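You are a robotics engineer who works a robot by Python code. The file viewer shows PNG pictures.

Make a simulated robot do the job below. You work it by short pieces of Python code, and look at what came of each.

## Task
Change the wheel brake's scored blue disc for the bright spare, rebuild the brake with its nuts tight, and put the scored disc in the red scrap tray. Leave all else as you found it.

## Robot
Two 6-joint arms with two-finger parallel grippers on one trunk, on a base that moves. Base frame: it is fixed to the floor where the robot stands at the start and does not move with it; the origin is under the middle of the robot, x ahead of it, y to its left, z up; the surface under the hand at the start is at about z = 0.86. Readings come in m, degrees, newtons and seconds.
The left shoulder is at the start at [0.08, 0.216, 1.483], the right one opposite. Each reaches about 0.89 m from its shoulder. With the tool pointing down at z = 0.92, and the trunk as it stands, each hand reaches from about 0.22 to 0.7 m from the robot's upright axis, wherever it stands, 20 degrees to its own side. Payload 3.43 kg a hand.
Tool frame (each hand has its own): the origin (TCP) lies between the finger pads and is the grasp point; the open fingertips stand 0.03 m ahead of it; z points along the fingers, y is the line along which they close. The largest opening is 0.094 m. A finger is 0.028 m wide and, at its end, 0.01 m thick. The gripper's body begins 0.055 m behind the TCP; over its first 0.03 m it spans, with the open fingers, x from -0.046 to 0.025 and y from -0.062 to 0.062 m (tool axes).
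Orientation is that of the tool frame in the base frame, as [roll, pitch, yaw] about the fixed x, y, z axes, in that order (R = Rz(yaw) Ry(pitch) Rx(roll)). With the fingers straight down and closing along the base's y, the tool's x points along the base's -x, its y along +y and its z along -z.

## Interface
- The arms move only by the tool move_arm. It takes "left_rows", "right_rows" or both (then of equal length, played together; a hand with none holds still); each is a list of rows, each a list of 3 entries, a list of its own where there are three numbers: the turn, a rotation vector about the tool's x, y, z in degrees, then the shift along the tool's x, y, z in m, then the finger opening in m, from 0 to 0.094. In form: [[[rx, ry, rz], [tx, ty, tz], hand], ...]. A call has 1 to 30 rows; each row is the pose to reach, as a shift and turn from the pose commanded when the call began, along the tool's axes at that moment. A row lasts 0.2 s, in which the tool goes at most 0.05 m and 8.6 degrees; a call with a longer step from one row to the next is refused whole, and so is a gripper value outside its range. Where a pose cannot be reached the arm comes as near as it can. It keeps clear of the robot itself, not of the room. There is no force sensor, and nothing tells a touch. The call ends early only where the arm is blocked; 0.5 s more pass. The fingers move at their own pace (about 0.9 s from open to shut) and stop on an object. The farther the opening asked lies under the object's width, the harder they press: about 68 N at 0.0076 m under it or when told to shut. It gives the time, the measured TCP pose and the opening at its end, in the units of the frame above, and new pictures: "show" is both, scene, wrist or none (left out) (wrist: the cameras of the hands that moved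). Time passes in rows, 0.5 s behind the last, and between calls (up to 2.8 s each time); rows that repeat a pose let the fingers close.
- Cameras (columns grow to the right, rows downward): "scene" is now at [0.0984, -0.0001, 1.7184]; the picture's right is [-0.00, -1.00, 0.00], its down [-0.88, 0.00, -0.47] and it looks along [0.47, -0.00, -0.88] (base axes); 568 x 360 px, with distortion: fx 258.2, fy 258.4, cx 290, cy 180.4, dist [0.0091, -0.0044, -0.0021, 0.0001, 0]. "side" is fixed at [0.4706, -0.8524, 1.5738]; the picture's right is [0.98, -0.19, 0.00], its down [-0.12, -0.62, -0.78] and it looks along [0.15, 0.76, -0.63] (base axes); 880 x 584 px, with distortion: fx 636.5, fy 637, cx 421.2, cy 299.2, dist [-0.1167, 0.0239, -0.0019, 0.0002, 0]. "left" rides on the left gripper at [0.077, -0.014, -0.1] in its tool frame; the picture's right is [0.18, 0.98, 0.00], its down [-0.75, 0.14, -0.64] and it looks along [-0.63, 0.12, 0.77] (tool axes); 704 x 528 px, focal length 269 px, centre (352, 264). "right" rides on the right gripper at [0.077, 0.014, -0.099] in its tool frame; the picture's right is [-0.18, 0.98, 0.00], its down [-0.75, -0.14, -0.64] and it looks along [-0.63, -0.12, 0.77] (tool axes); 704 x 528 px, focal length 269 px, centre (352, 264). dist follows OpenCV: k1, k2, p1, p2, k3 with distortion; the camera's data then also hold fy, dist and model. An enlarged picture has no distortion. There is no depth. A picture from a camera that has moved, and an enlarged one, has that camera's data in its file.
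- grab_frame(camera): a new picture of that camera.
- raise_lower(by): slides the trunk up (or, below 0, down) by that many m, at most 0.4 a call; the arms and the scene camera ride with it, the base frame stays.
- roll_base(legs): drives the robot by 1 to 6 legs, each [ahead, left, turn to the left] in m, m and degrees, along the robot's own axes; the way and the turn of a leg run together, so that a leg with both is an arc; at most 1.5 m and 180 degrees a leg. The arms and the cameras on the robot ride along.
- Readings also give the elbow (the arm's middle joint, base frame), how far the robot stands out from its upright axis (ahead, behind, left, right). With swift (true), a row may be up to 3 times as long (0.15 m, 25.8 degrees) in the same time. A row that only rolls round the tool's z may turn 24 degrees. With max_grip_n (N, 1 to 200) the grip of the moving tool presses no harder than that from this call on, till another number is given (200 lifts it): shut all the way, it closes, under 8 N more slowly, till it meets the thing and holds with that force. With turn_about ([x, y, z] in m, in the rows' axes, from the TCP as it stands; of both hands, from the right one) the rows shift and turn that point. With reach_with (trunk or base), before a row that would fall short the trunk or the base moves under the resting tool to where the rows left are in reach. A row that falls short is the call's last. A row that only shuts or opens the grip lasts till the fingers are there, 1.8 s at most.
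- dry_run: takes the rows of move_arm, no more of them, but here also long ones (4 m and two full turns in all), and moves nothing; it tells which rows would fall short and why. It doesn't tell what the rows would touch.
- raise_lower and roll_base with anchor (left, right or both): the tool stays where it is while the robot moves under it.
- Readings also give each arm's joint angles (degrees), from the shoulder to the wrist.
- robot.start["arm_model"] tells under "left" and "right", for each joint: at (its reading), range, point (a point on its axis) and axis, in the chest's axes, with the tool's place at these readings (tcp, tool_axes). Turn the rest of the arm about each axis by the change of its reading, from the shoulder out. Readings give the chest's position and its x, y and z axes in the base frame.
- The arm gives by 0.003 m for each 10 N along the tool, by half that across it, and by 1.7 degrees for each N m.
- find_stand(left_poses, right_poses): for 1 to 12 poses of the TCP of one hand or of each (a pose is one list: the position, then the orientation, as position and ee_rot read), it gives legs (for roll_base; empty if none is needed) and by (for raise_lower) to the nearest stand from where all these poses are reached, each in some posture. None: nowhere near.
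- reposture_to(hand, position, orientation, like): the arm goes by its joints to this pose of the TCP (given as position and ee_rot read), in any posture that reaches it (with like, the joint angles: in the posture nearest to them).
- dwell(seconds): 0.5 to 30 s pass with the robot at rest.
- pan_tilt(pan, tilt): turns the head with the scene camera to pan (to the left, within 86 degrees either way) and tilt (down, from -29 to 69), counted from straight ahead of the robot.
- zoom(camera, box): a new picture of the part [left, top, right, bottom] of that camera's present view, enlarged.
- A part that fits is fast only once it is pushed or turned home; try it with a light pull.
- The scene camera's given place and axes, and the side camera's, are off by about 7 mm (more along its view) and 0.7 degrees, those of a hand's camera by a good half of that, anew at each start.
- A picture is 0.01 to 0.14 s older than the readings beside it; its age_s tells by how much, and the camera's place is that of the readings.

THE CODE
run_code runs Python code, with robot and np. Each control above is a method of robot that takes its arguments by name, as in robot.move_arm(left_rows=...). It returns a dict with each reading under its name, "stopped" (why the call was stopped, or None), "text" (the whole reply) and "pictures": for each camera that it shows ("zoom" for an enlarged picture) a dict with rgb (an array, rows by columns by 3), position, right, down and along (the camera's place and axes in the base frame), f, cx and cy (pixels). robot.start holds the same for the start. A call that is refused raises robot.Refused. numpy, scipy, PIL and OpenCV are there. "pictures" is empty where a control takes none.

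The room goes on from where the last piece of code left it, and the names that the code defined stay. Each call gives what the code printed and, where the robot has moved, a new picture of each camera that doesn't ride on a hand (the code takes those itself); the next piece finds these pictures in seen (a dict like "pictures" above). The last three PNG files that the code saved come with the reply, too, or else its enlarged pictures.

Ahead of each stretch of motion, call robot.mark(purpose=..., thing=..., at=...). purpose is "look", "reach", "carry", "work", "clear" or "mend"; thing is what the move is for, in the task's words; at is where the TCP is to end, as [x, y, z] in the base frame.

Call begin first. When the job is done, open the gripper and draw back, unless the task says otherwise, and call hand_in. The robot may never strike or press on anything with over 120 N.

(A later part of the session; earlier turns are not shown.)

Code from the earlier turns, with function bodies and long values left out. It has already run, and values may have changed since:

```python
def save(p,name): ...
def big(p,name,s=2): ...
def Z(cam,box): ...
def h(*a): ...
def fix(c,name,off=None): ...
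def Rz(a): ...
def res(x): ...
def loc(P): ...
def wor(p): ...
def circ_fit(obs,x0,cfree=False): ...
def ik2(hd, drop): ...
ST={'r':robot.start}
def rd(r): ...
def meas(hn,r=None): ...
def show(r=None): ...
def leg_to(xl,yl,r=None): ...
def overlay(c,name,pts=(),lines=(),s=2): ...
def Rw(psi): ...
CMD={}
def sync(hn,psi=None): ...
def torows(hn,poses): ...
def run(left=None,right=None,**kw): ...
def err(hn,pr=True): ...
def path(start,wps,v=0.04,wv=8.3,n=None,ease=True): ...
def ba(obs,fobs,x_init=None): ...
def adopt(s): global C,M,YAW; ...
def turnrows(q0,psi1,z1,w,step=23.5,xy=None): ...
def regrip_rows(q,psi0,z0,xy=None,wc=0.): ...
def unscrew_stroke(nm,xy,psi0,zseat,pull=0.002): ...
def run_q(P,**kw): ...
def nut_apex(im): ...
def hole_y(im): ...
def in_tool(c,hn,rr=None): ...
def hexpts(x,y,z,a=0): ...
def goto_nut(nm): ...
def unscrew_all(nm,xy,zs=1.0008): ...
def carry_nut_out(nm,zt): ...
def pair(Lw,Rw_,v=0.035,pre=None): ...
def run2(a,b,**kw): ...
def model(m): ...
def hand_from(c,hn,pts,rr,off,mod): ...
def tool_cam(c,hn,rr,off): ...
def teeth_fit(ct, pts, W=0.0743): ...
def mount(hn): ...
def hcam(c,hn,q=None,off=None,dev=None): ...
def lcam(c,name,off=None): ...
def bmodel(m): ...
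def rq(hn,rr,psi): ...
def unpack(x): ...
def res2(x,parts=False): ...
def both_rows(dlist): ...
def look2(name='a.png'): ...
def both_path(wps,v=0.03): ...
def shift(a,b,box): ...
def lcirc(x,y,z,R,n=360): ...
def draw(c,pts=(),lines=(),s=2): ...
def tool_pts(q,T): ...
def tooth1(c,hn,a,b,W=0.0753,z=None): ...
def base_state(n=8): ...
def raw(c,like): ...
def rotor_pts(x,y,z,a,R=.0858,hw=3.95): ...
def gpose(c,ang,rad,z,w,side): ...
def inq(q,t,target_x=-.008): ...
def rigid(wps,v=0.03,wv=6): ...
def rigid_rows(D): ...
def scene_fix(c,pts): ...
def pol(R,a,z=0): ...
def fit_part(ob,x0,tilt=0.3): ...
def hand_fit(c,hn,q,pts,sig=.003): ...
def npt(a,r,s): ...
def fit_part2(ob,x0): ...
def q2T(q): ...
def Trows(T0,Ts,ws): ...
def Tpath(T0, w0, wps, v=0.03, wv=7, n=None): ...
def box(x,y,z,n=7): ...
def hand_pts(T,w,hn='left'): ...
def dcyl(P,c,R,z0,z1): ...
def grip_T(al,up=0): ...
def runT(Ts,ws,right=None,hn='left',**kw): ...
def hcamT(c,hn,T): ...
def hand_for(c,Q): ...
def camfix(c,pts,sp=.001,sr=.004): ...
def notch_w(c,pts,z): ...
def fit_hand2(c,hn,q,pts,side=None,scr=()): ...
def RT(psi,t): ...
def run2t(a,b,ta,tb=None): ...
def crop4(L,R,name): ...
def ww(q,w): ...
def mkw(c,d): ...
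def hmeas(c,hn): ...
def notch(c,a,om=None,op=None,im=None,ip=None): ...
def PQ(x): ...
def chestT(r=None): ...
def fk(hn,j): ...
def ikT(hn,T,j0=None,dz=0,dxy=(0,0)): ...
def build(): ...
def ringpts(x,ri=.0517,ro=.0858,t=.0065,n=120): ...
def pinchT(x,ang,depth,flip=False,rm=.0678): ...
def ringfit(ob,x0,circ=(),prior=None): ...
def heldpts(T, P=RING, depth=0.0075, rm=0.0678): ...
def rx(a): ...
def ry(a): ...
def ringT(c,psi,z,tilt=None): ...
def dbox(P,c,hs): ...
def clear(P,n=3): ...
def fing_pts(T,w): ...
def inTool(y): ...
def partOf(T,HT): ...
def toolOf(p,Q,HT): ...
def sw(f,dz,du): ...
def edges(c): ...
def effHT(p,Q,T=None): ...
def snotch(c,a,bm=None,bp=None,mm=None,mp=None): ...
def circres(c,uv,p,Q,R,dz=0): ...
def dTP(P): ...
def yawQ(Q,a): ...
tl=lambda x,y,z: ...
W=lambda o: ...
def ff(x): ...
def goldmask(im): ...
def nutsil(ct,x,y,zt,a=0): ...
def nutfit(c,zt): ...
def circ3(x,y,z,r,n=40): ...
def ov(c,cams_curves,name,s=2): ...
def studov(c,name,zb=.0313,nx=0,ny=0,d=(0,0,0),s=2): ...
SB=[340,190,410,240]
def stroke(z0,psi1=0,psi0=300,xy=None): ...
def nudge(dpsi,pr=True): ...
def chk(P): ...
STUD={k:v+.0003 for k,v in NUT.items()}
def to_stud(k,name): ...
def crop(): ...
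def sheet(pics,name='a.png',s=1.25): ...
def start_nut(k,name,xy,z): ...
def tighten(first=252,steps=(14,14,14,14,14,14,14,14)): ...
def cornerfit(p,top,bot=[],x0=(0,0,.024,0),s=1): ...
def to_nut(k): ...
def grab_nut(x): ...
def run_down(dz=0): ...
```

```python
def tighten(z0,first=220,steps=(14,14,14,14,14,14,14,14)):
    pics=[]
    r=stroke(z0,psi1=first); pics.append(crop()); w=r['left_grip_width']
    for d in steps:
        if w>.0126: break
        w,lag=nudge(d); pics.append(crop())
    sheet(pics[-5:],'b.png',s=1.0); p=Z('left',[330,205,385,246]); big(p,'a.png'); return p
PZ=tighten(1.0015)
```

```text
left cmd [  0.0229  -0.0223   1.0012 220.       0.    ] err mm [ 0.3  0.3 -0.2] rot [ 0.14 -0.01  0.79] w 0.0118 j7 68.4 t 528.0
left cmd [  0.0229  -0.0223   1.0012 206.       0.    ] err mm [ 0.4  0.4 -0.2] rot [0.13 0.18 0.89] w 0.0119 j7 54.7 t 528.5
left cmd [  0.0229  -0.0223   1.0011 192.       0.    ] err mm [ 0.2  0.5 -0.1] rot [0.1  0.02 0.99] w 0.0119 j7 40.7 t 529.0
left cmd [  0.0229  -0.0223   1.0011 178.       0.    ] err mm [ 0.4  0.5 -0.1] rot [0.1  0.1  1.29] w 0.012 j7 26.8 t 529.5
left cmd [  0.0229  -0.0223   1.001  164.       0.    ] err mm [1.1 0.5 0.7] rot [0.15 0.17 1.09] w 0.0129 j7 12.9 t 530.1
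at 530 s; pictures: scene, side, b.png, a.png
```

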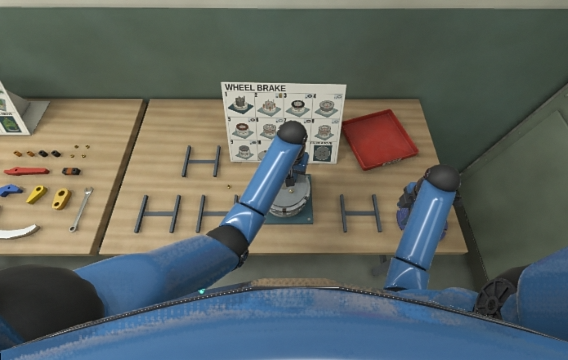

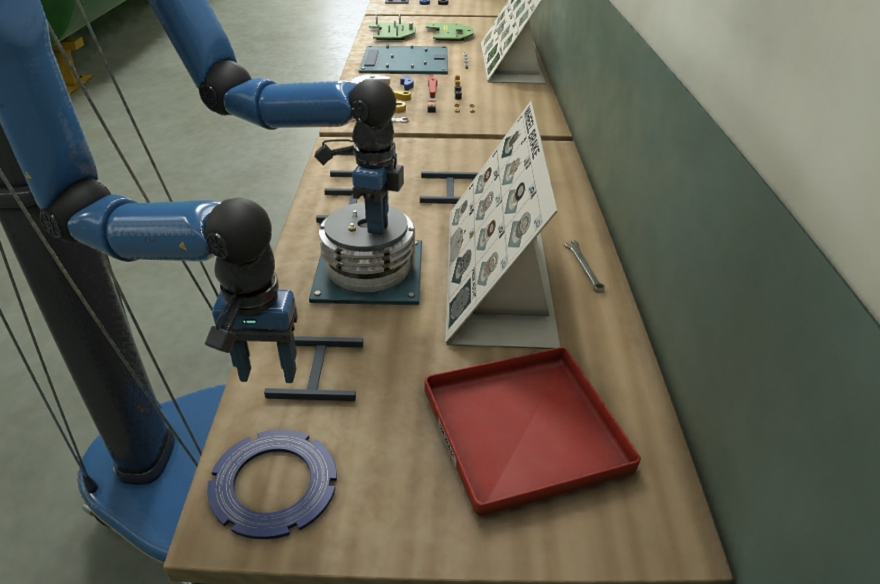

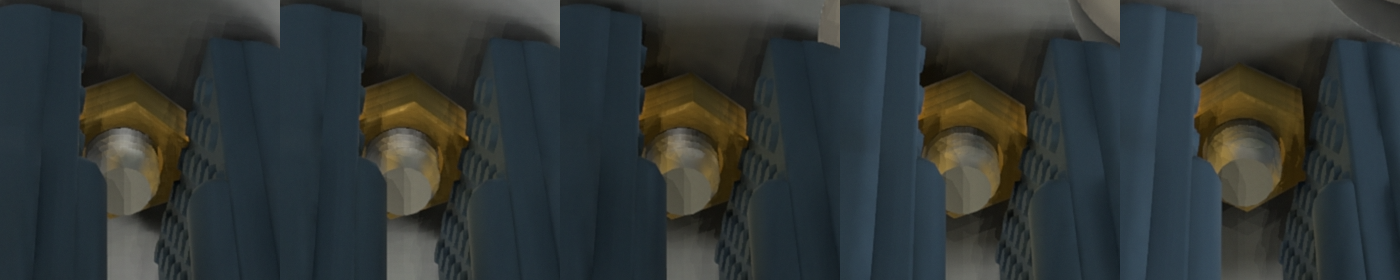

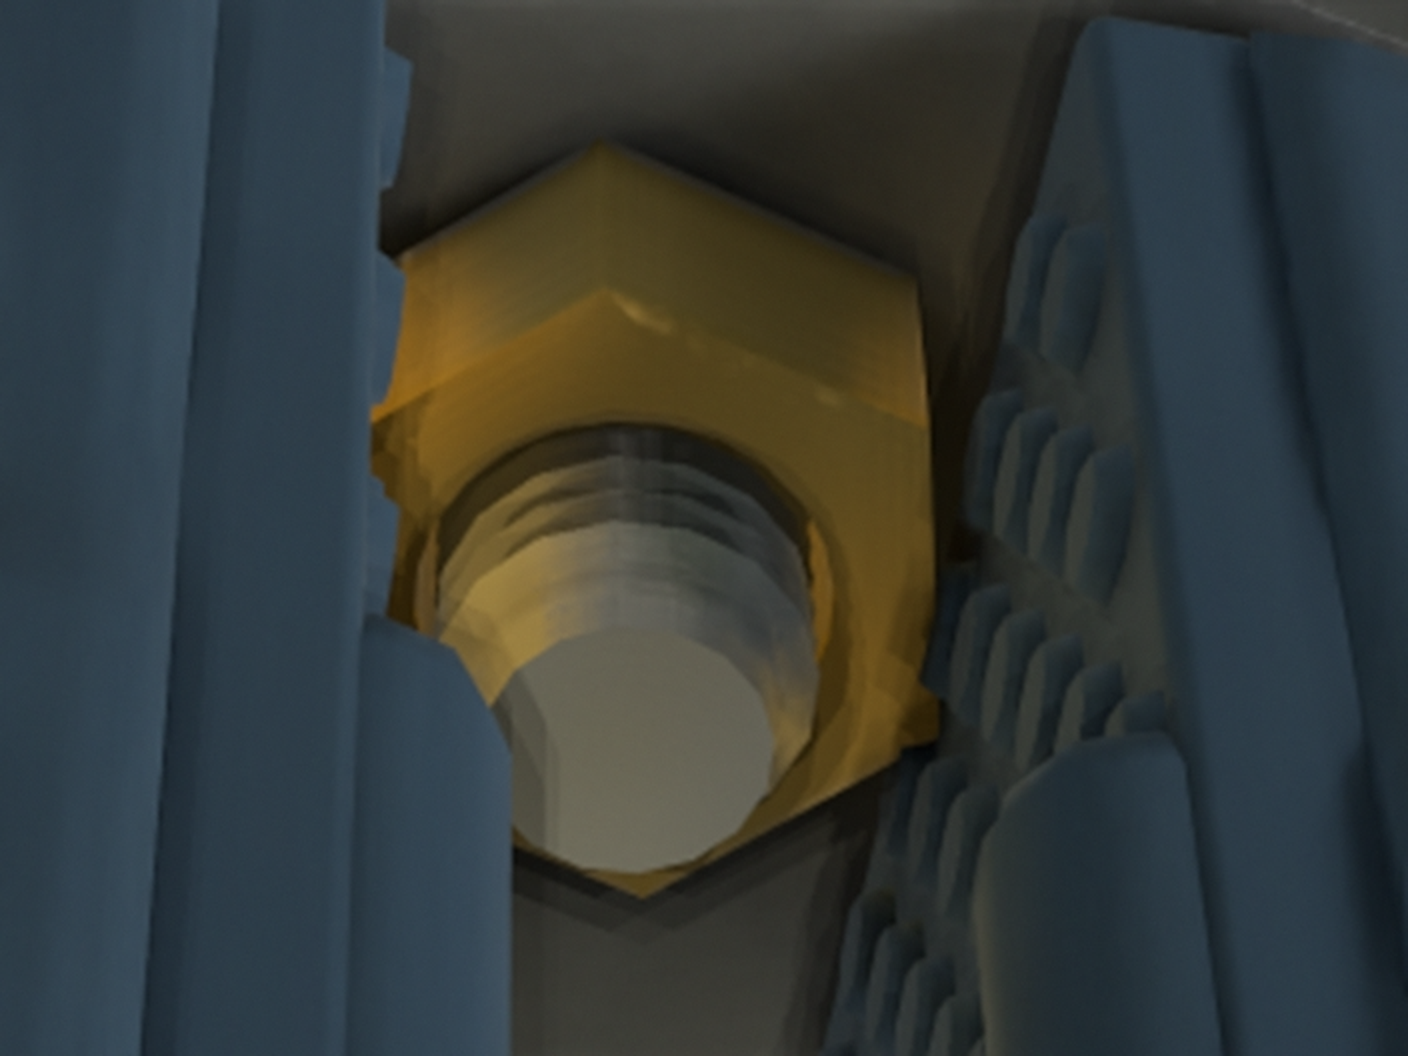

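```python
x,e=cornerfit(PZ,[(605,289),(643,897),(928,428)],[(602,139),(915,275)],s=2); a=CMD['left'][3]+err('left',False)[1][2]-x[3]; print(x,e,a)
def final_push(a,z,d=14):
    P=regrip_rows(CMD['left'],a,z); P+=[np.r_[P[-1][:3],a-d,0]]
    r=run_q(P); err('left'); p=Z('left',[330,205,385,246]); big(p,'a.png'); return p
PZ=final_push(round(a),1.0009)
```

```text
[  0.0003   0.       0.0261 -13.7539] 0.8410690478907192 178.84453150001187
left cmd [  0.0229  -0.0223   1.0009 165.       0.    ] err mm [ 2.1  0.3 -0.4] rot [-0.05  0.22  0.79] w 0.0126 j7 13.5 t 533.4
at 533 s; pictures: scene, side, a.png
```

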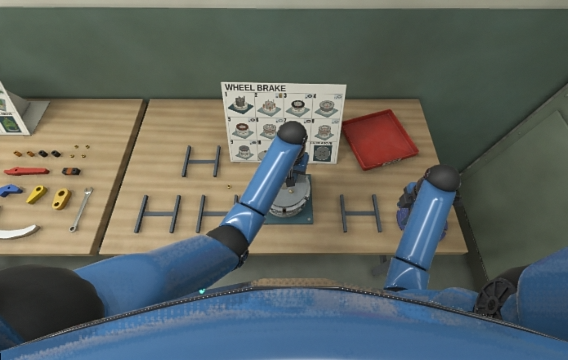

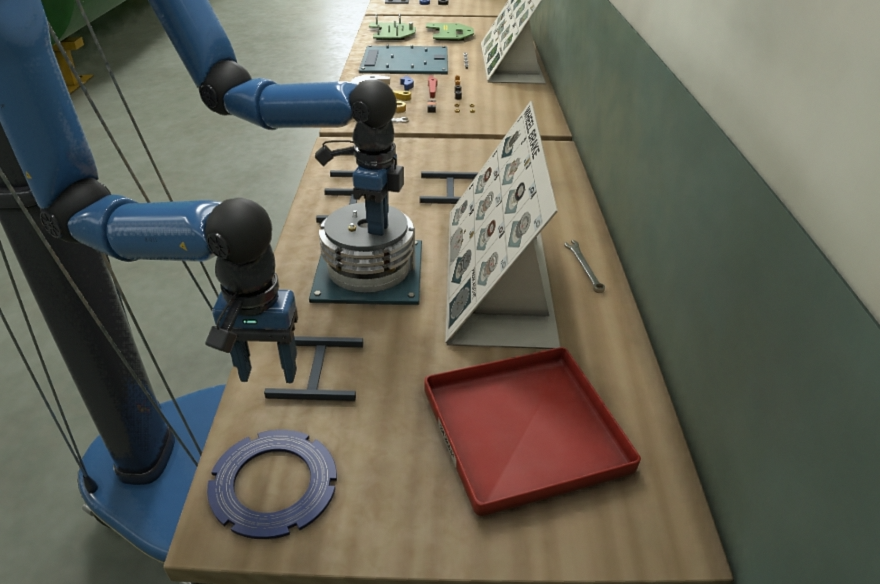

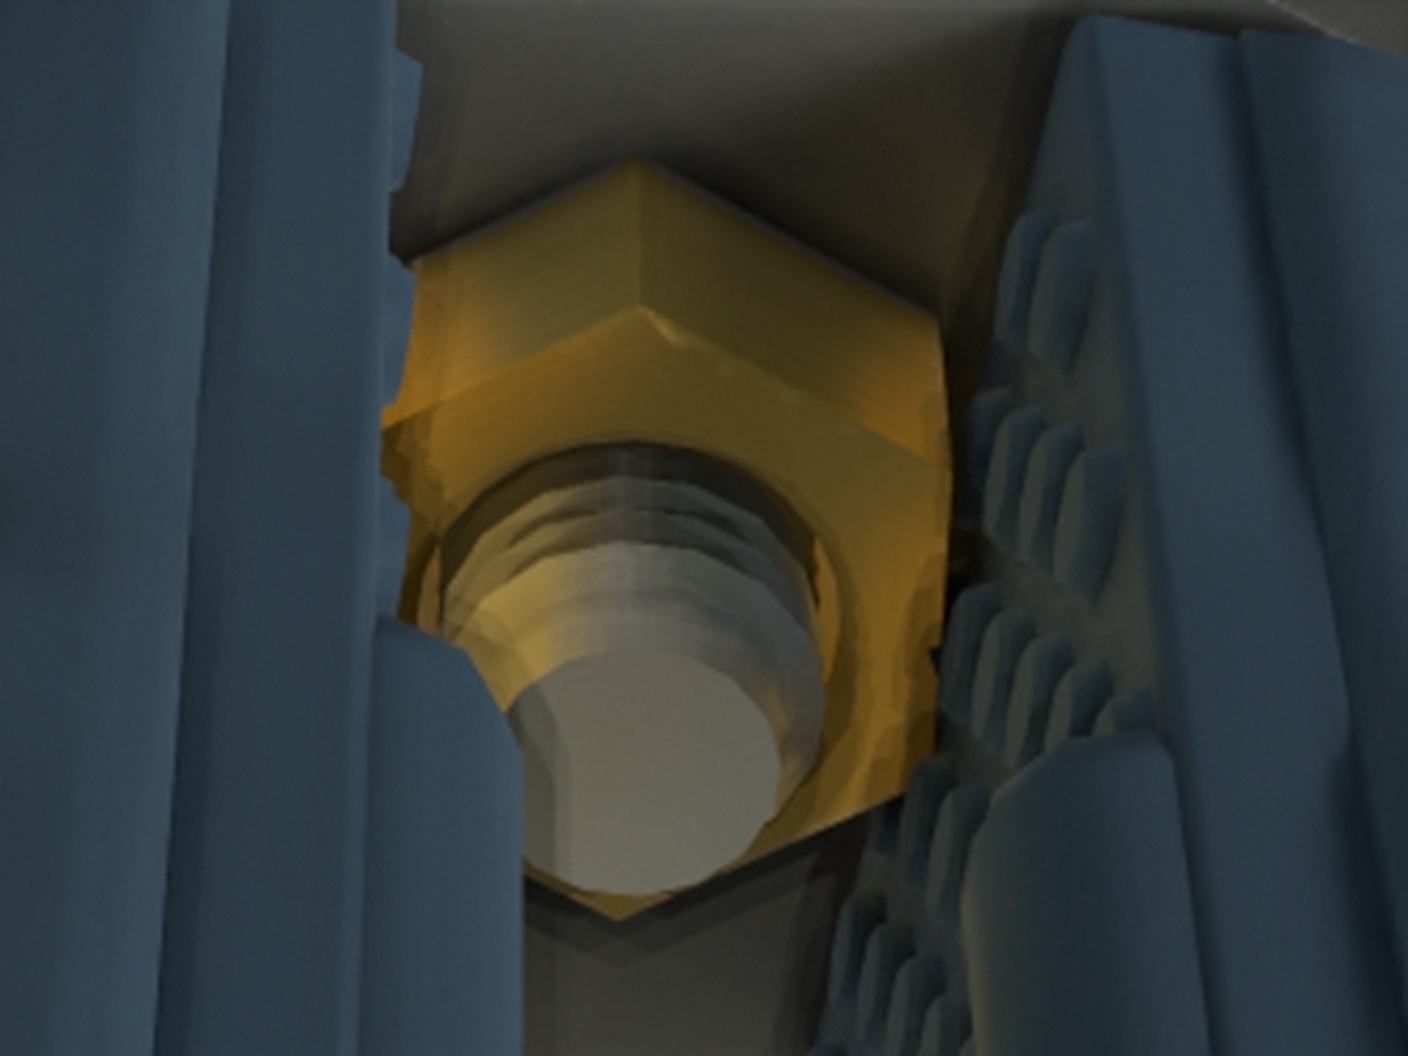

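```python
PZ=to_nut('NL'); save(Z('side',SB),'b.png')
```

```text
14 [('TP', 0.9), ('stud1', 7.1), ('stud0', 9.7), ('stud0', 9.2), ('stud0', 17.1), ('TP', 19.5), ('TP', 35.2), ('R3', 58.4), ('R3', 79.9), ('barR', 77.5), ('barR', 50.8), ('nNL', 19.7), ('nNL', 9.8), ('nNL', 5.1)]
left cmd [  0.049    0.2106   0.903  180.       0.023 ] err mm [ 0.1 -0.2  0.3] rot [ 0.1  -0.1   0.09] w 0.0236 j7 -0.8 t 537.7
at 538 s; pictures: scene, side, a.png, b.png
```

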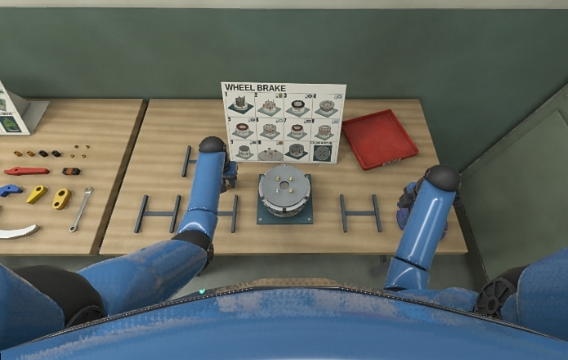

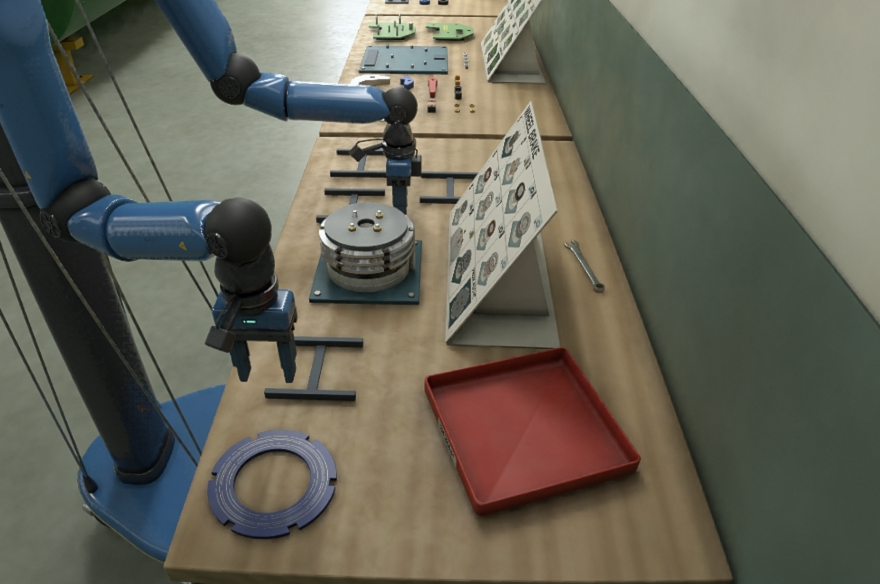

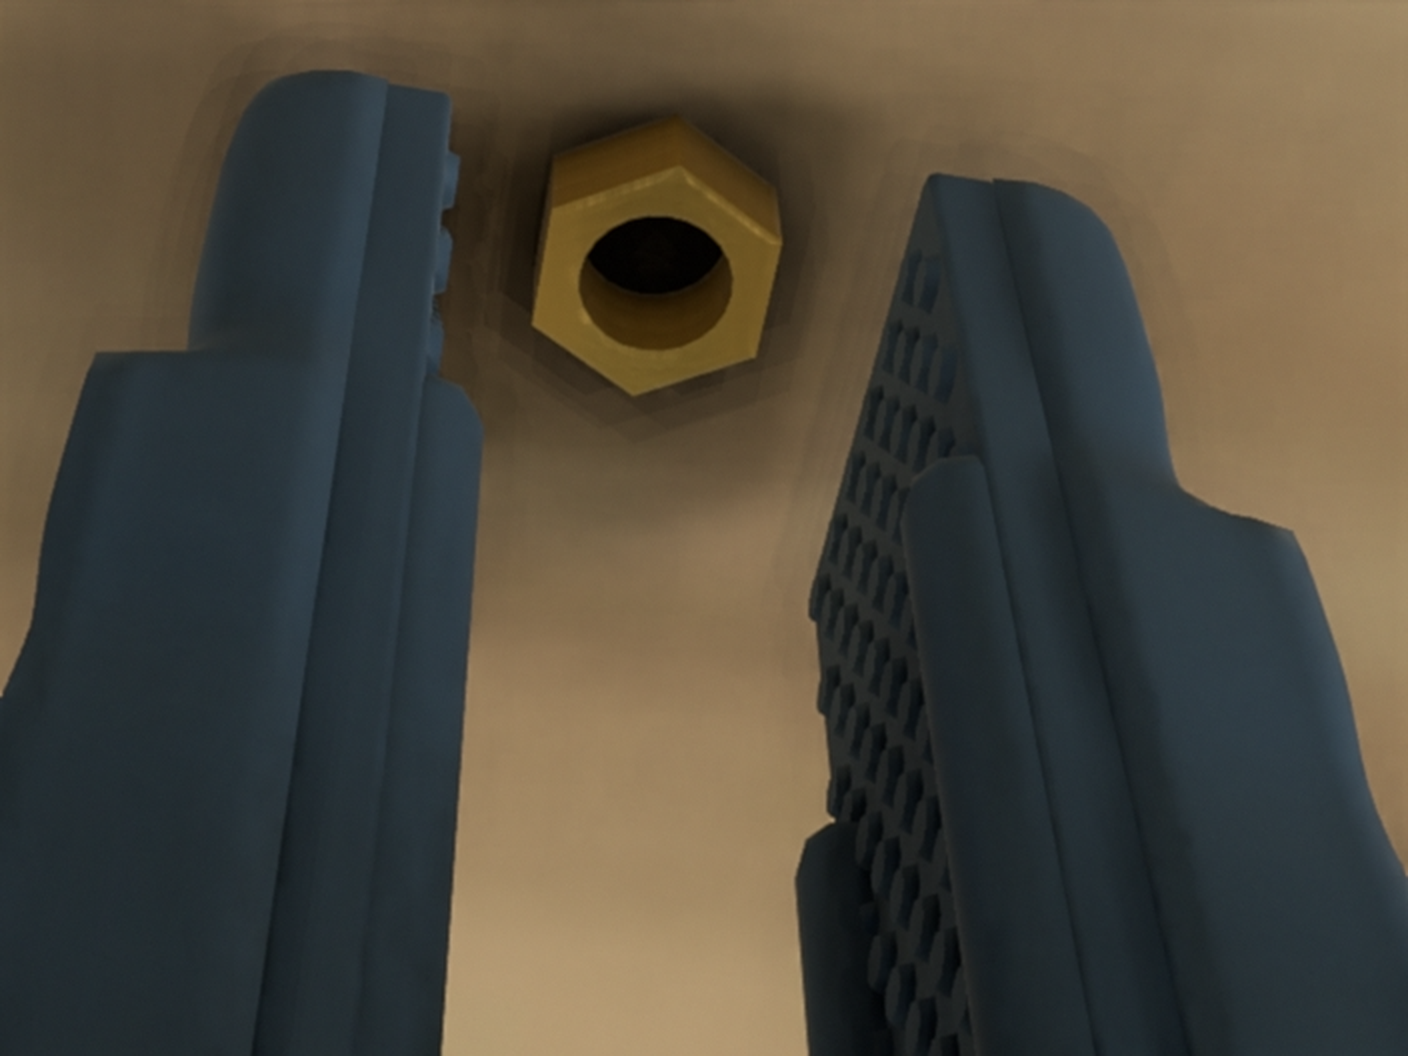

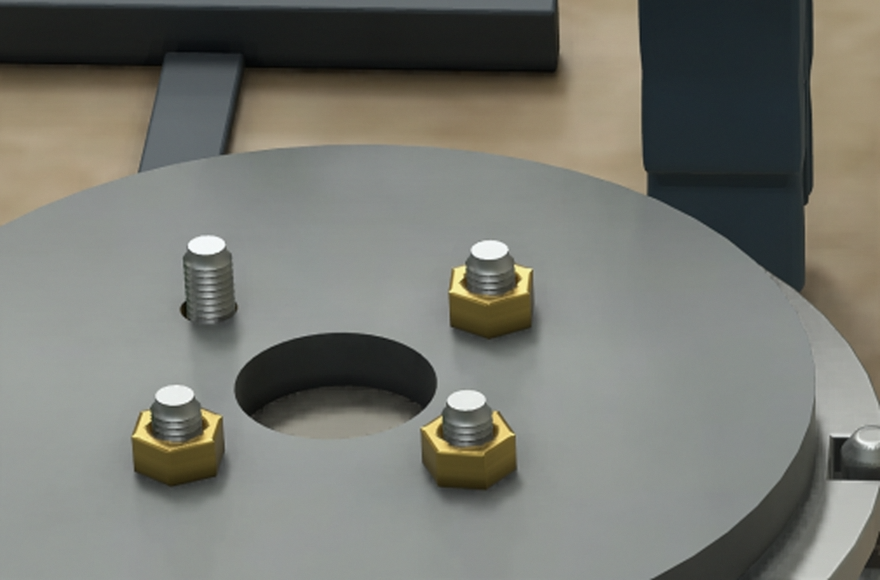

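```python
x,e=cornerfit(PZ,[(681,165),(782,240),(755,358),(634,396),(532,323),(552,208)],[(677,113),(776,188),(554,156)],x0=(0,0,.034,0),s=2); print(x,e)
assert e<2 and abs(x[0])<.003 and abs(x[1])<.003
grab_nut(x)
if .0112<ST['r']['left_grip_width']<.0123:
    to_stud('NL','near-left nut')
    studov(Z('left',[230,130,430,280]),'b.png',zb=.0312,d=(0,0,-.0013)); save(Z('side',SB),'c.png')
```

```text
[ 0.0007  0.0005  0.0364 -0.6332] 0.5976699071606808
left cmd [  0.0484   0.211    0.8928 180.       0.    ] err mm [ 2.  -1.1 -0.1] rot [0.1  0.   0.09] w 0.0119 j7 -0.8 t 539.3
16 [('table', 21.5), ('barR', 49.4), ('barR', 70.8), ('barR', 87.3), ('R3', 81.6), ('R3', 74.3), ('R3', 65.3), ('R3', 54.7), ('R3', 44.1), ('TP', 31.9), ('TP', 22.9), ('TP', 22.5), ('stud2', 21.8), ('stud2', 10.6), ('stud2', 7.5), ('stud2', 5.8)]
left cmd [ -0.0223   0.0229   1.0178 300.       0.    ] err mm [ 0.3  0.6 -2. ] rot [-0.09 -0.05 -0.01] w 0.0118 j7 145.0 t 542.9
[-24.8, 11.9, 0.0, 96.9, 0.0, -108.6, 145.0]
at 543 s; pictures: scene, side, a.png, b.png, c.png
```

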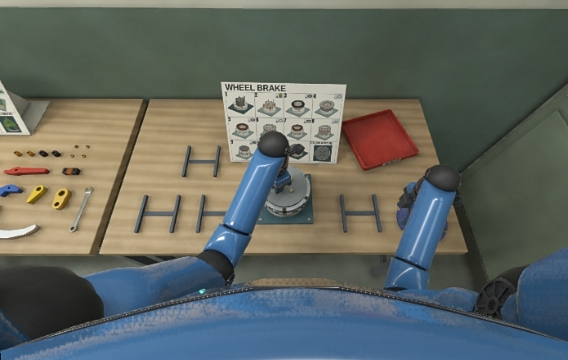

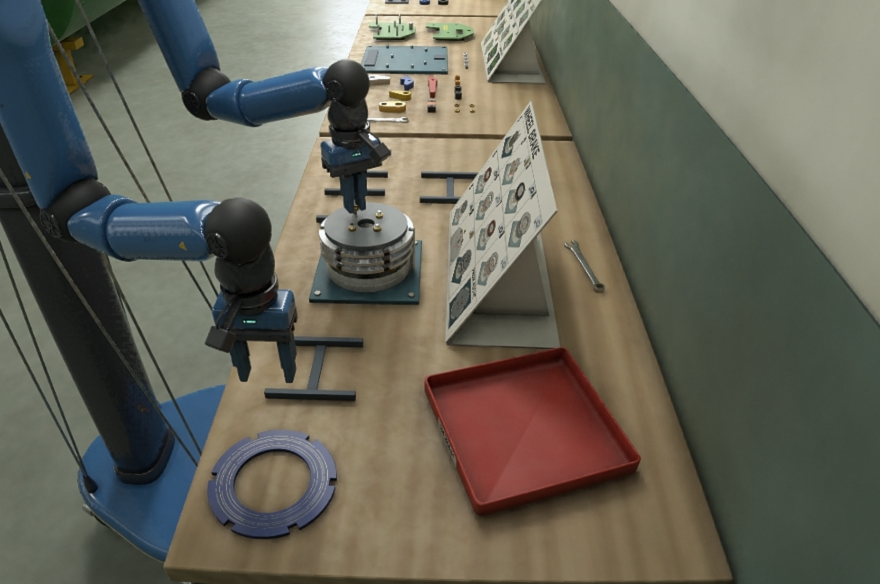

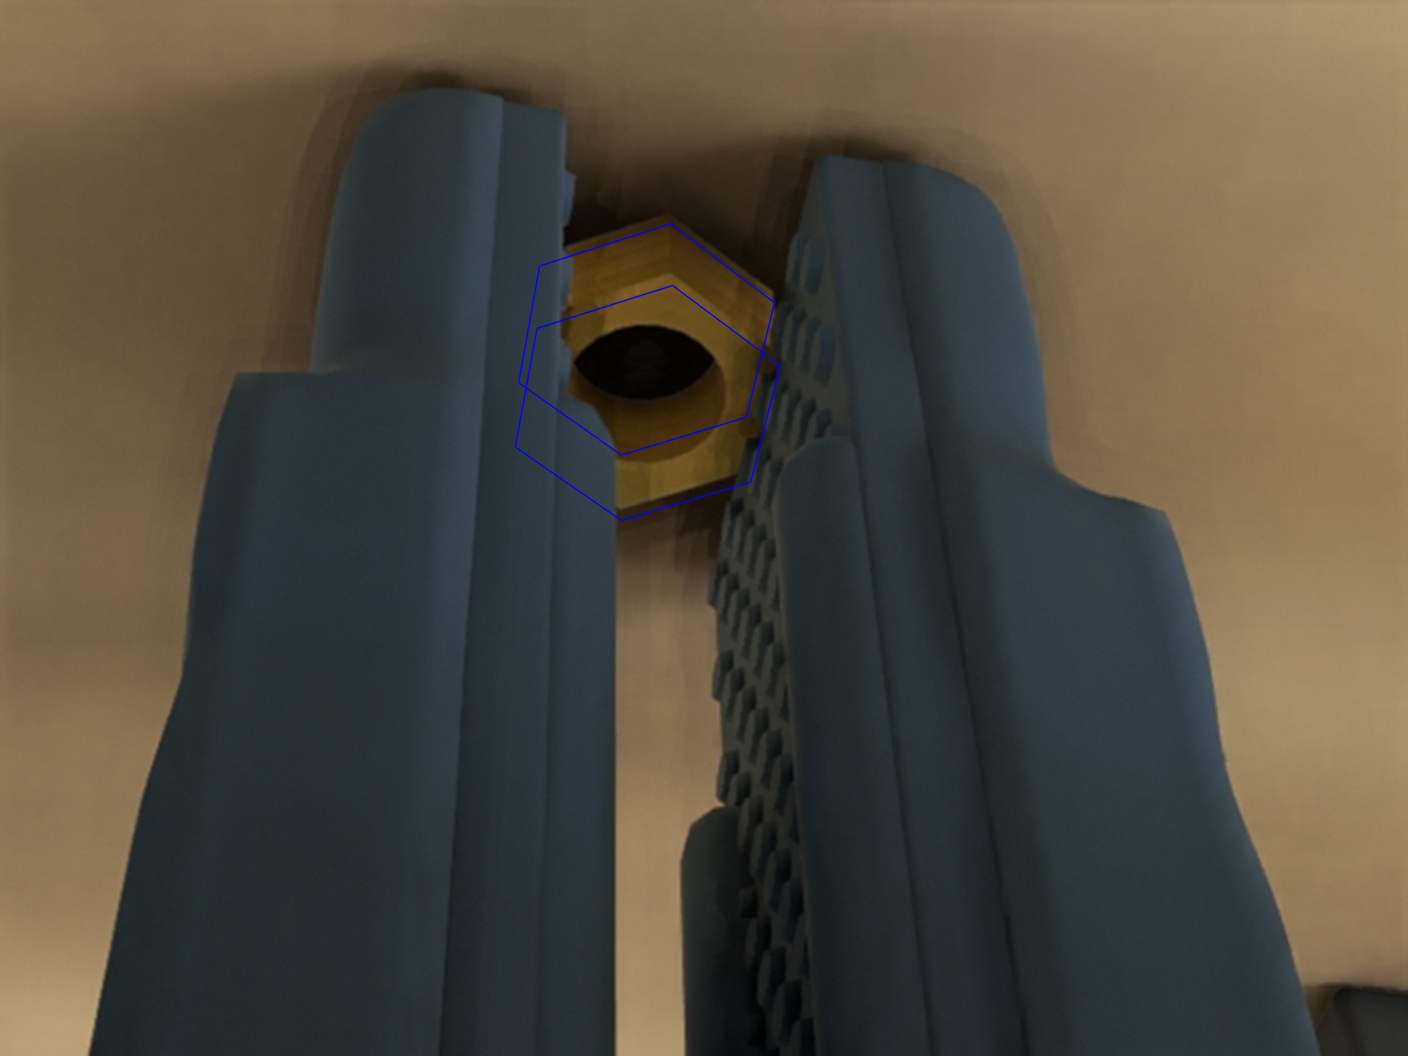

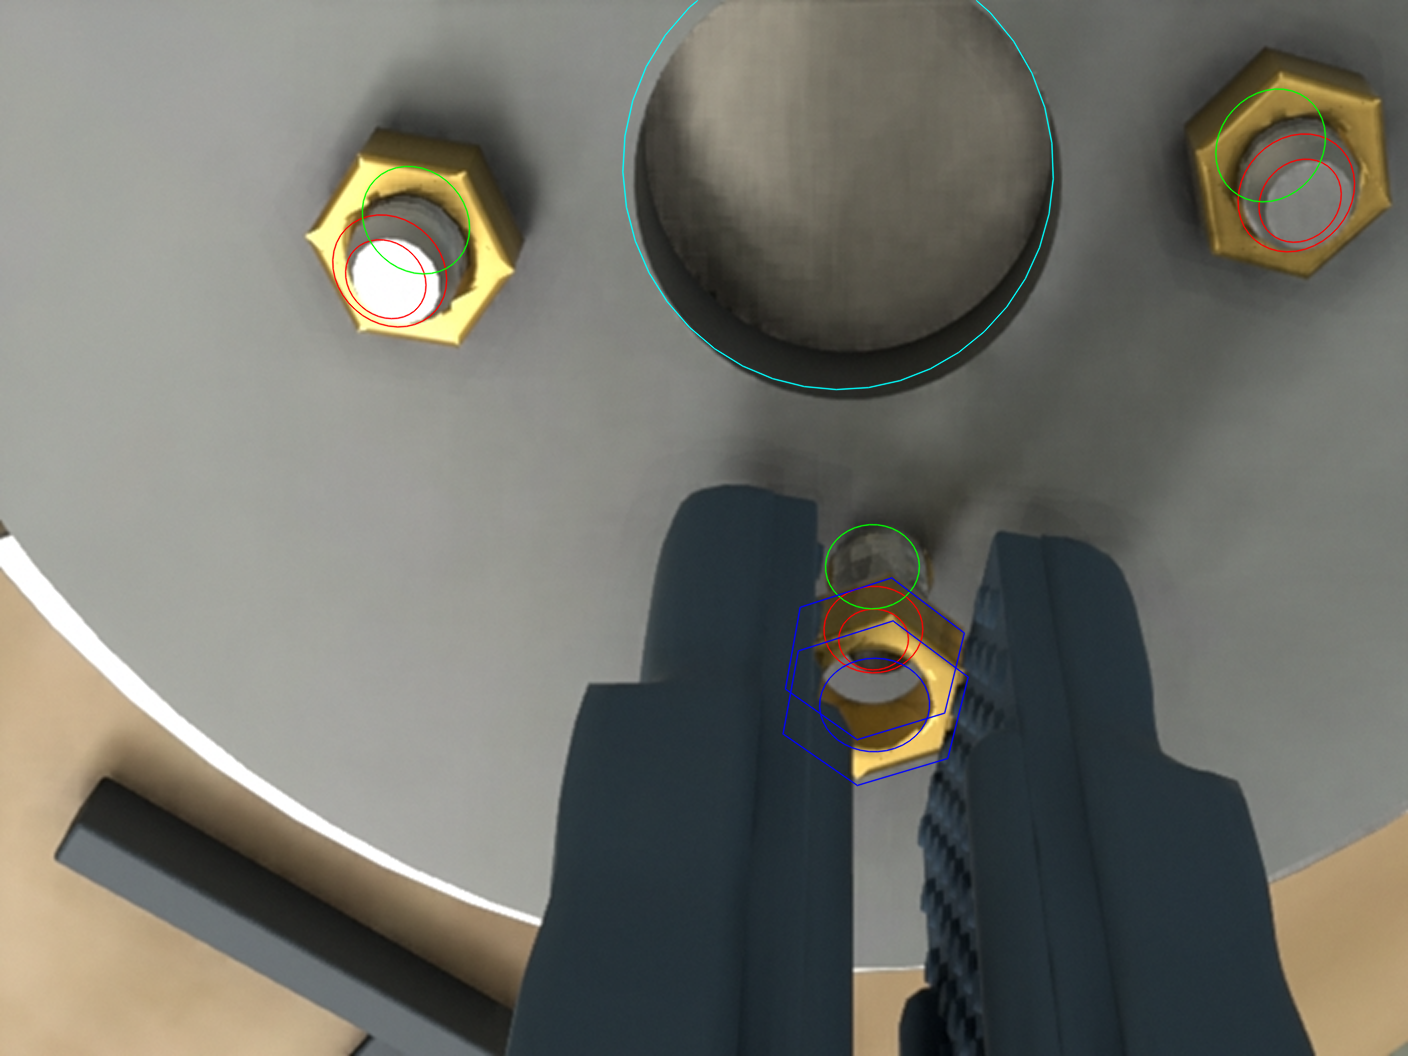

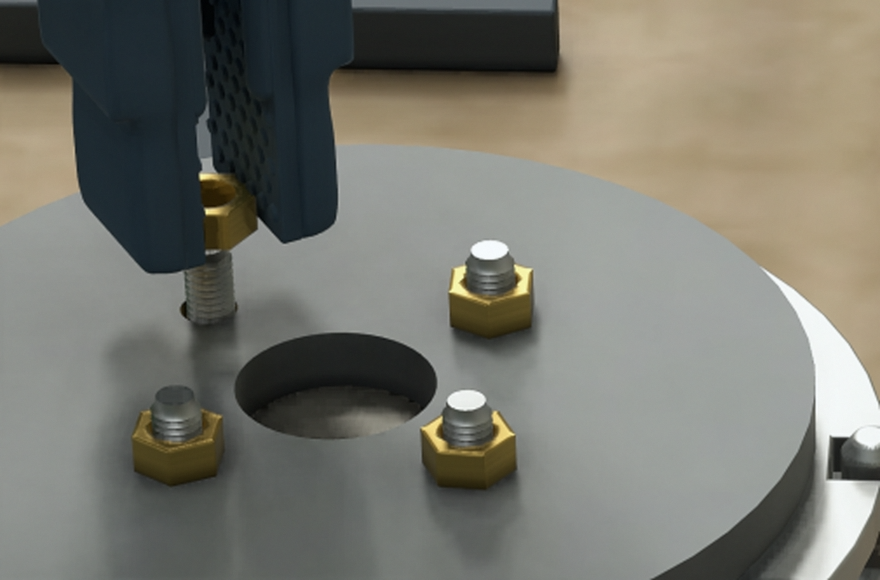

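```python
ok=start_nut('NL','near-left nut',STUD['NL']+[-.0003,-.0001],1.0072)
studov(Z('left',[230,130,430,280]),'b.png',zb=.031,d=(0,0,-.0013))
```

```text
left cmd [ -0.0226   0.0228   1.0072 300.       0.    ] err mm [ 0.2 -0.6 -0.1] rot [-0.04 -0.14 -0.21] w 0.0118 j7 144.9 t 544.2
left cmd [-0.0223  0.0229  1.0062  0.      0.    ] err mm [-0.6  0.  -1.3] rot [ 0.1   0.3  -0.01] w 0.0117 j7 -154.9 t 547.2
left cmd [-0.0223  0.0229  1.005   0.      0.    ] err mm [0.6 0.9 1. ] rot [0.1  0.1  0.09] w 0.0116 j7 -154.8 t 554.4
at 554 s; pictures: scene, side, a.png, b.png
```

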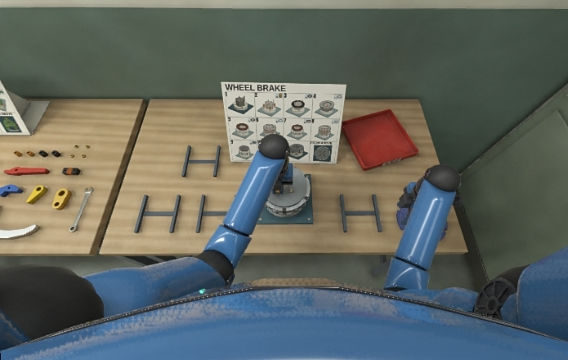

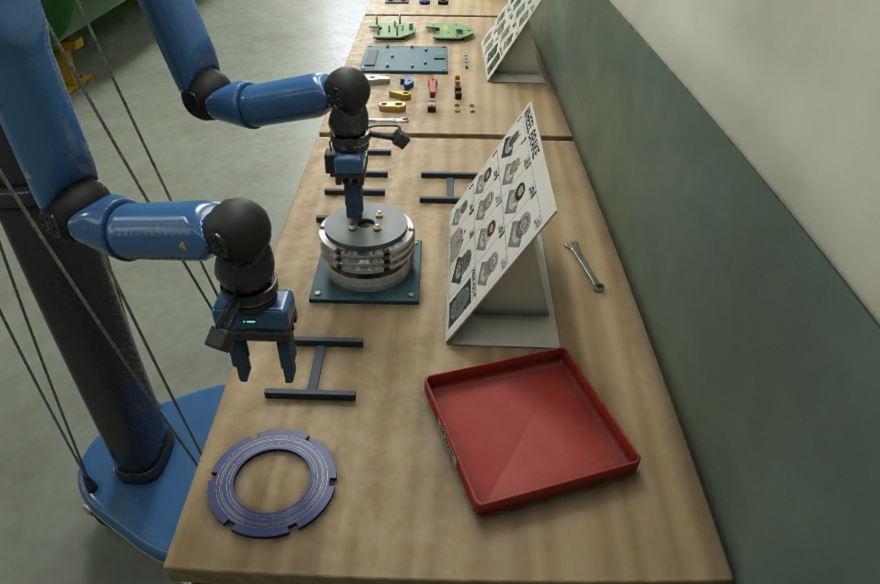

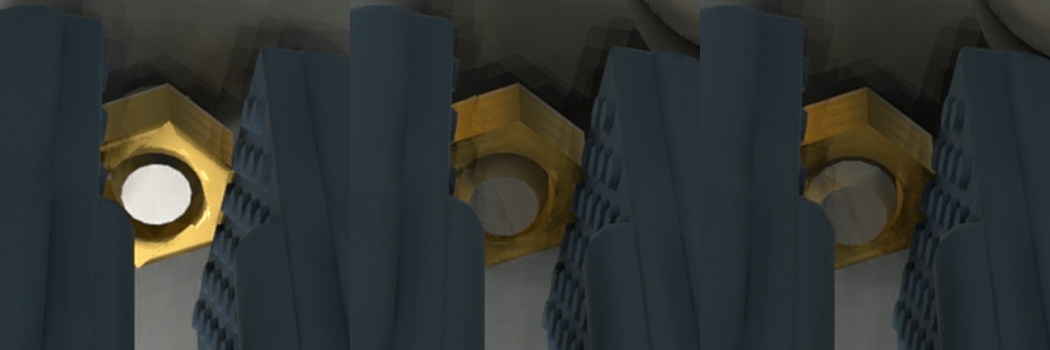

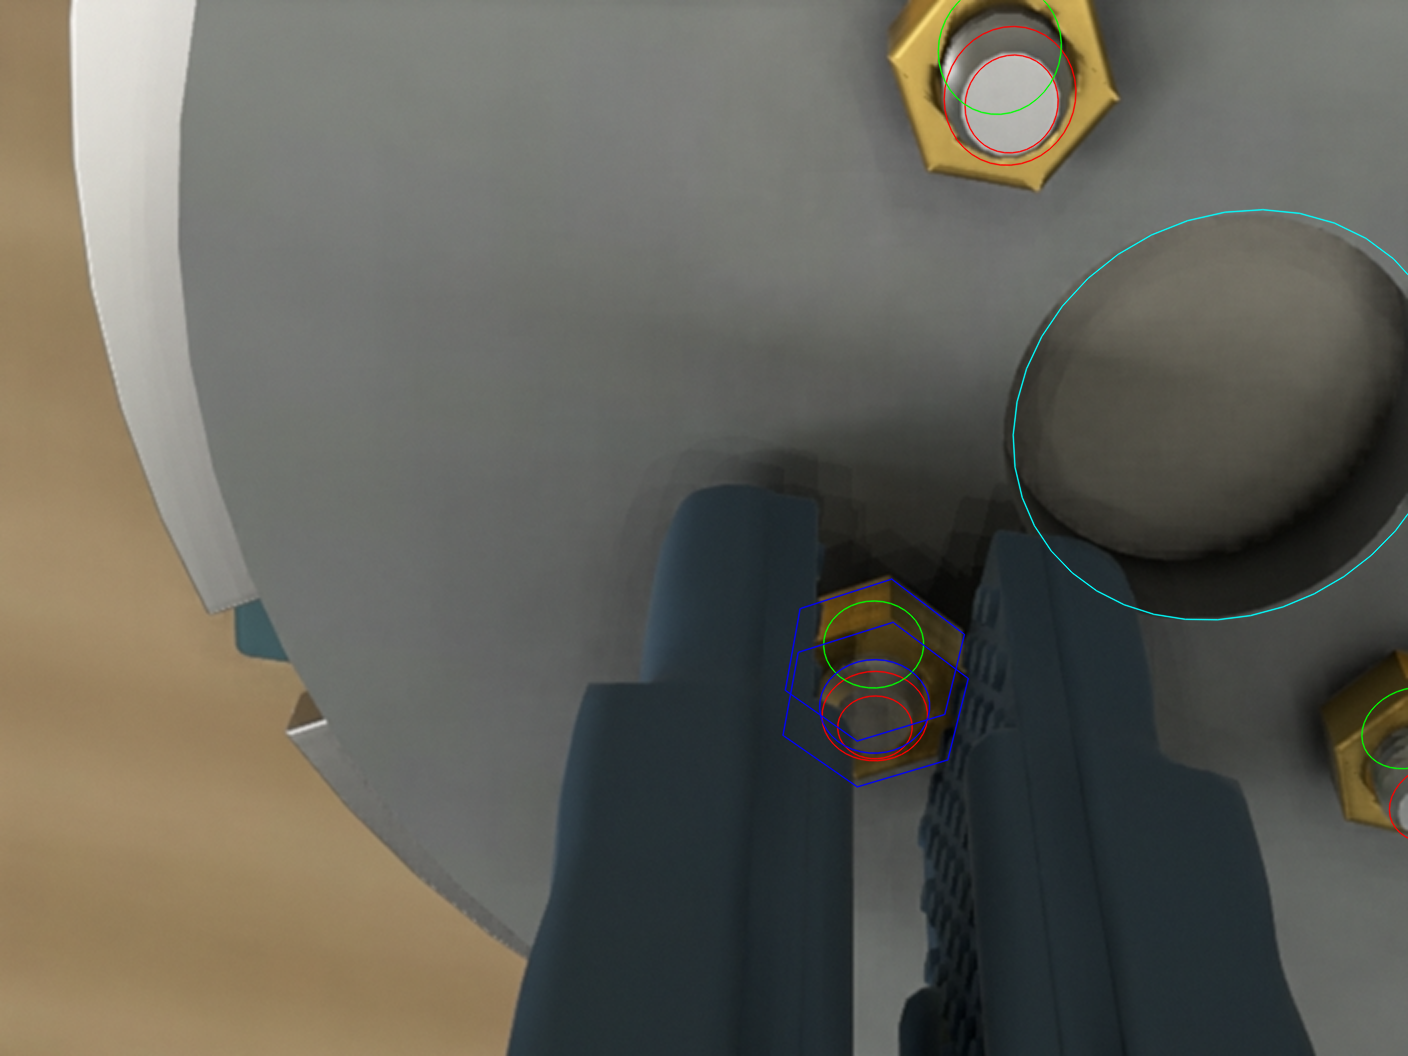

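```python
run_down(-.0004)
if abs(CMD['left'][3]-60)<1 and ST['r']['left_grip_width']<.0123:
    PZ=tighten(1.0014)
```

```text
left cmd [-0.0223  0.0229  1.0035  0.      0.    ] err mm [ 0.1 -0.3  0.2] rot [ 0.1   0.3  -0.11] w 0.0118 j7 -155.1 t 561.7
left cmd [-0.0223  0.0229  1.0025  0.      0.    ] err mm [ 1.8  0.7 -1.2] rot [-0.    0.3   0.29] w 0.0118 j7 -154.7 t 568.8
left cmd [-0.0223  0.0229  1.0017 60.      0.    ] err mm [1.4 0.7 0.1] rot [0.15 0.26 0.19] w 0.0117 j7 -94.8 t 575.2
left cmd [ -0.0223   0.0229   1.0011 220.       0.    ] err mm [-0.5 -0.1  0.2] rot [-0.34  0.24  0.69] w 0.0118 j7 65.6 t 580.1
left cmd [ -0.0223   0.0229   1.0011 206.       0.    ] err mm [-0.6 -0.1  0.2] rot [-0.13  0.27  0.69] w 0.0118 j7 51.8 t 580.6
left cmd [ -0.0223   0.0229   1.001  192.       0.    ] err mm [-0.7  0.   0.3] rot [-0.24  0.15  0.89] w 0.0118 j7 38.0 t 581.2
left cmd [ -0.0223   0.0229   1.001  178.       0.    ] err mm [-0.7  0.2  0.2] rot [-0.1   0.1   0.99] w 0.0118 j7 24.1 t 581.7
left cmd [ -0.0223   0.0229   1.0009 164.       0.    ] err mm [-0.6  0.2  0.3] rot [0.05 0.19 1.29] w 0.0119 j7 10.2 t 582.3
left cmd [ -0.0223   0.0229   1.0009 150.       0.    ] err mm [-0.3  0.3  0.4] rot [-0.04  0.14  1.19] w 0.0124 j7 -3.8 t 582.9
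left cmd [ -0.0223   0.0229   1.0008 136.       0.    ] err mm [ 0.3 -1.4  0.5] rot [0.07 0.21 0.69] w 0.0131 j7 -18.2 t 583.5
at 584 s; pictures: scene, side, b.png, a.png
```

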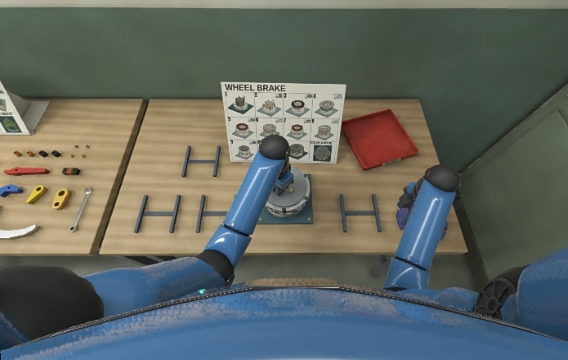

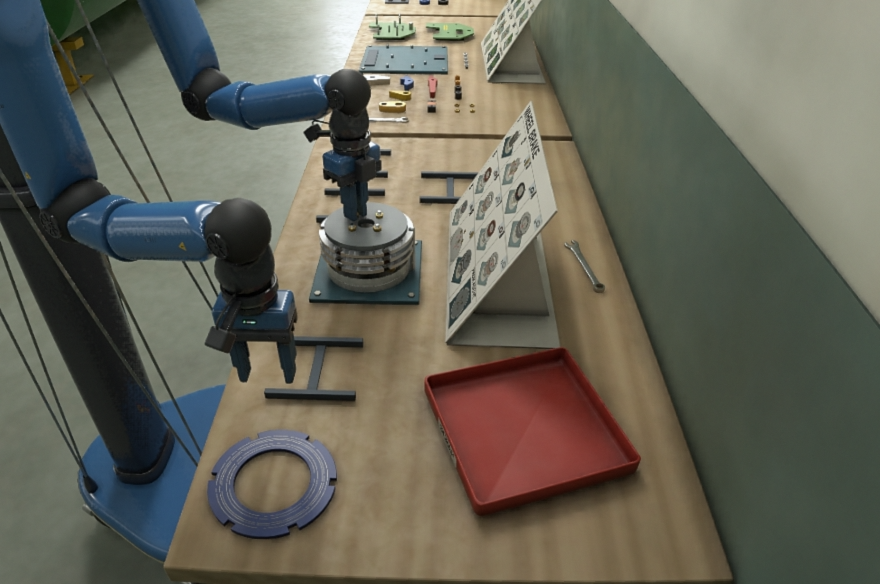

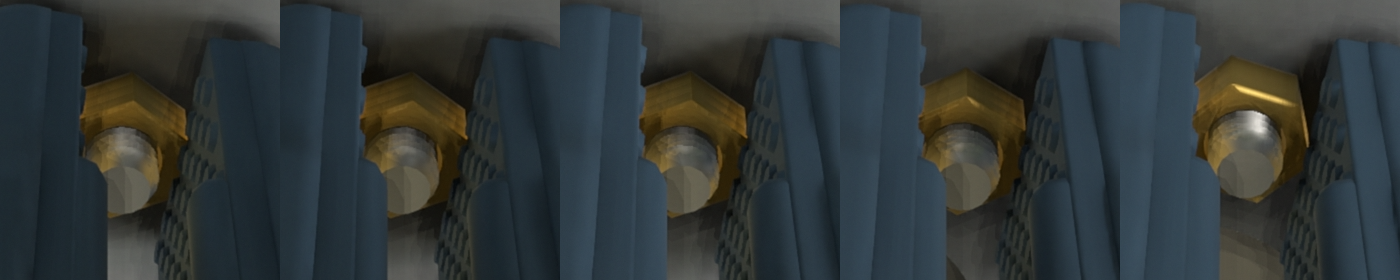

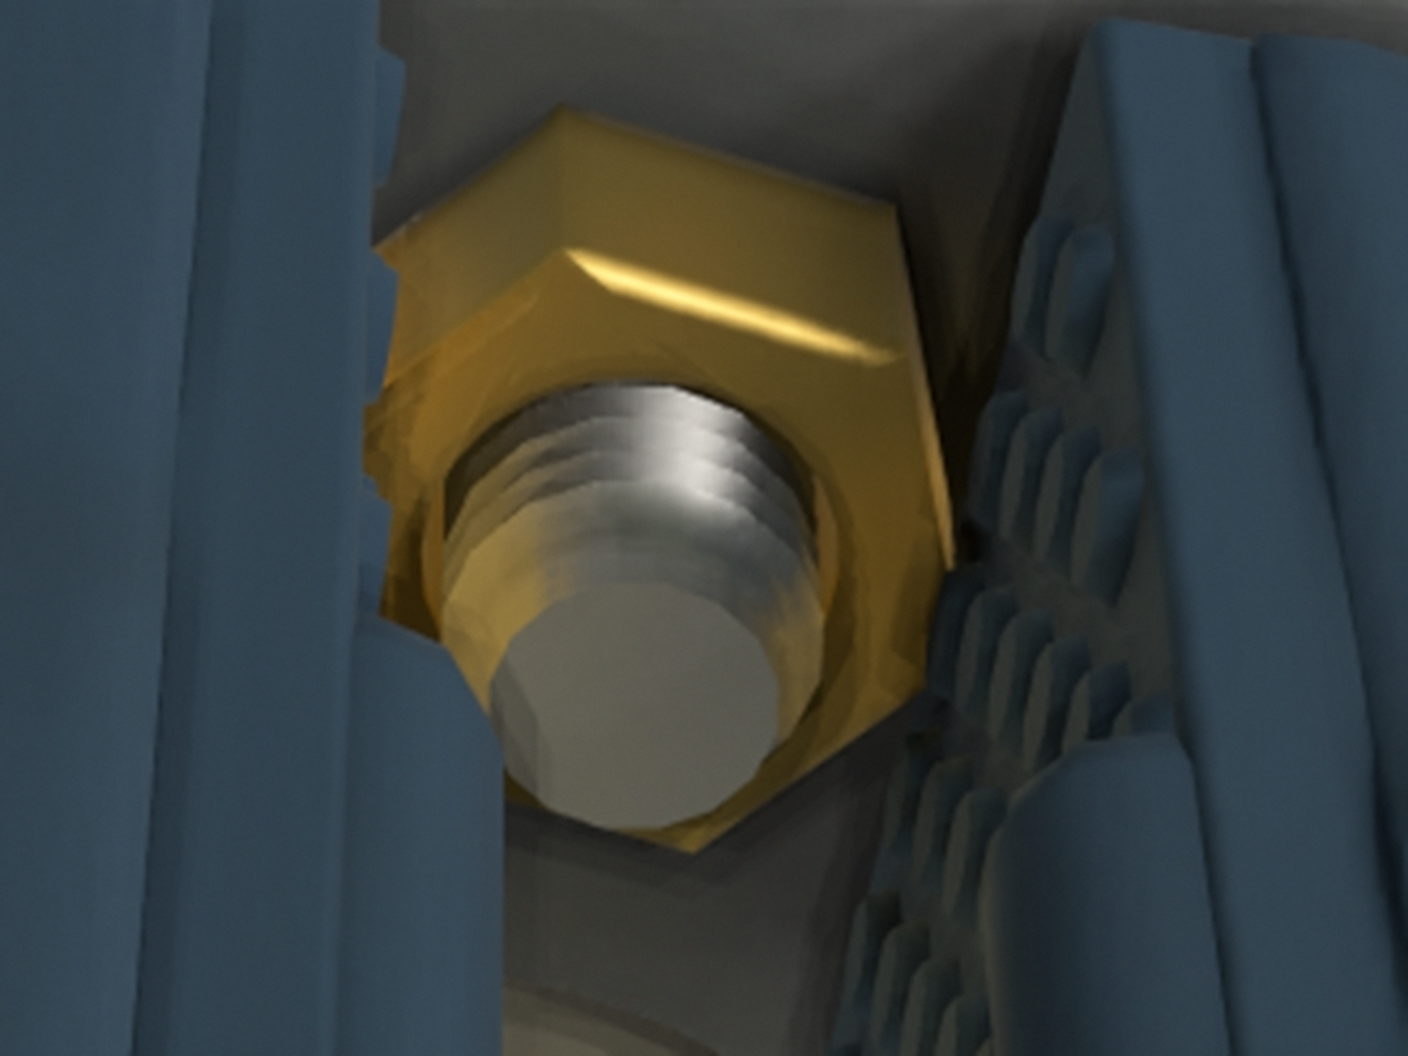

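```python
x,e=cornerfit(PZ,[(565,249),(694,853),(907,350)],[(563,102),(894,204)],s=2); a=CMD['left'][3]+err('left',False)[1][2]-x[3]; print(x,e,a)
PZ=final_push(round(a),1.0006)
```

```text
[ 0.0011  0.0001  0.0266 38.8329] 1.3009092376799123 97.85812089076246
left cmd [-0.0223  0.0229  1.0006 84.      0.    ] err mm [-0.2  0.2  1.4] rot [0.03 0.3  1.39] w 0.0125 j7 -69.6 t 586.2
at 586 s; pictures: scene, side, a.png
```

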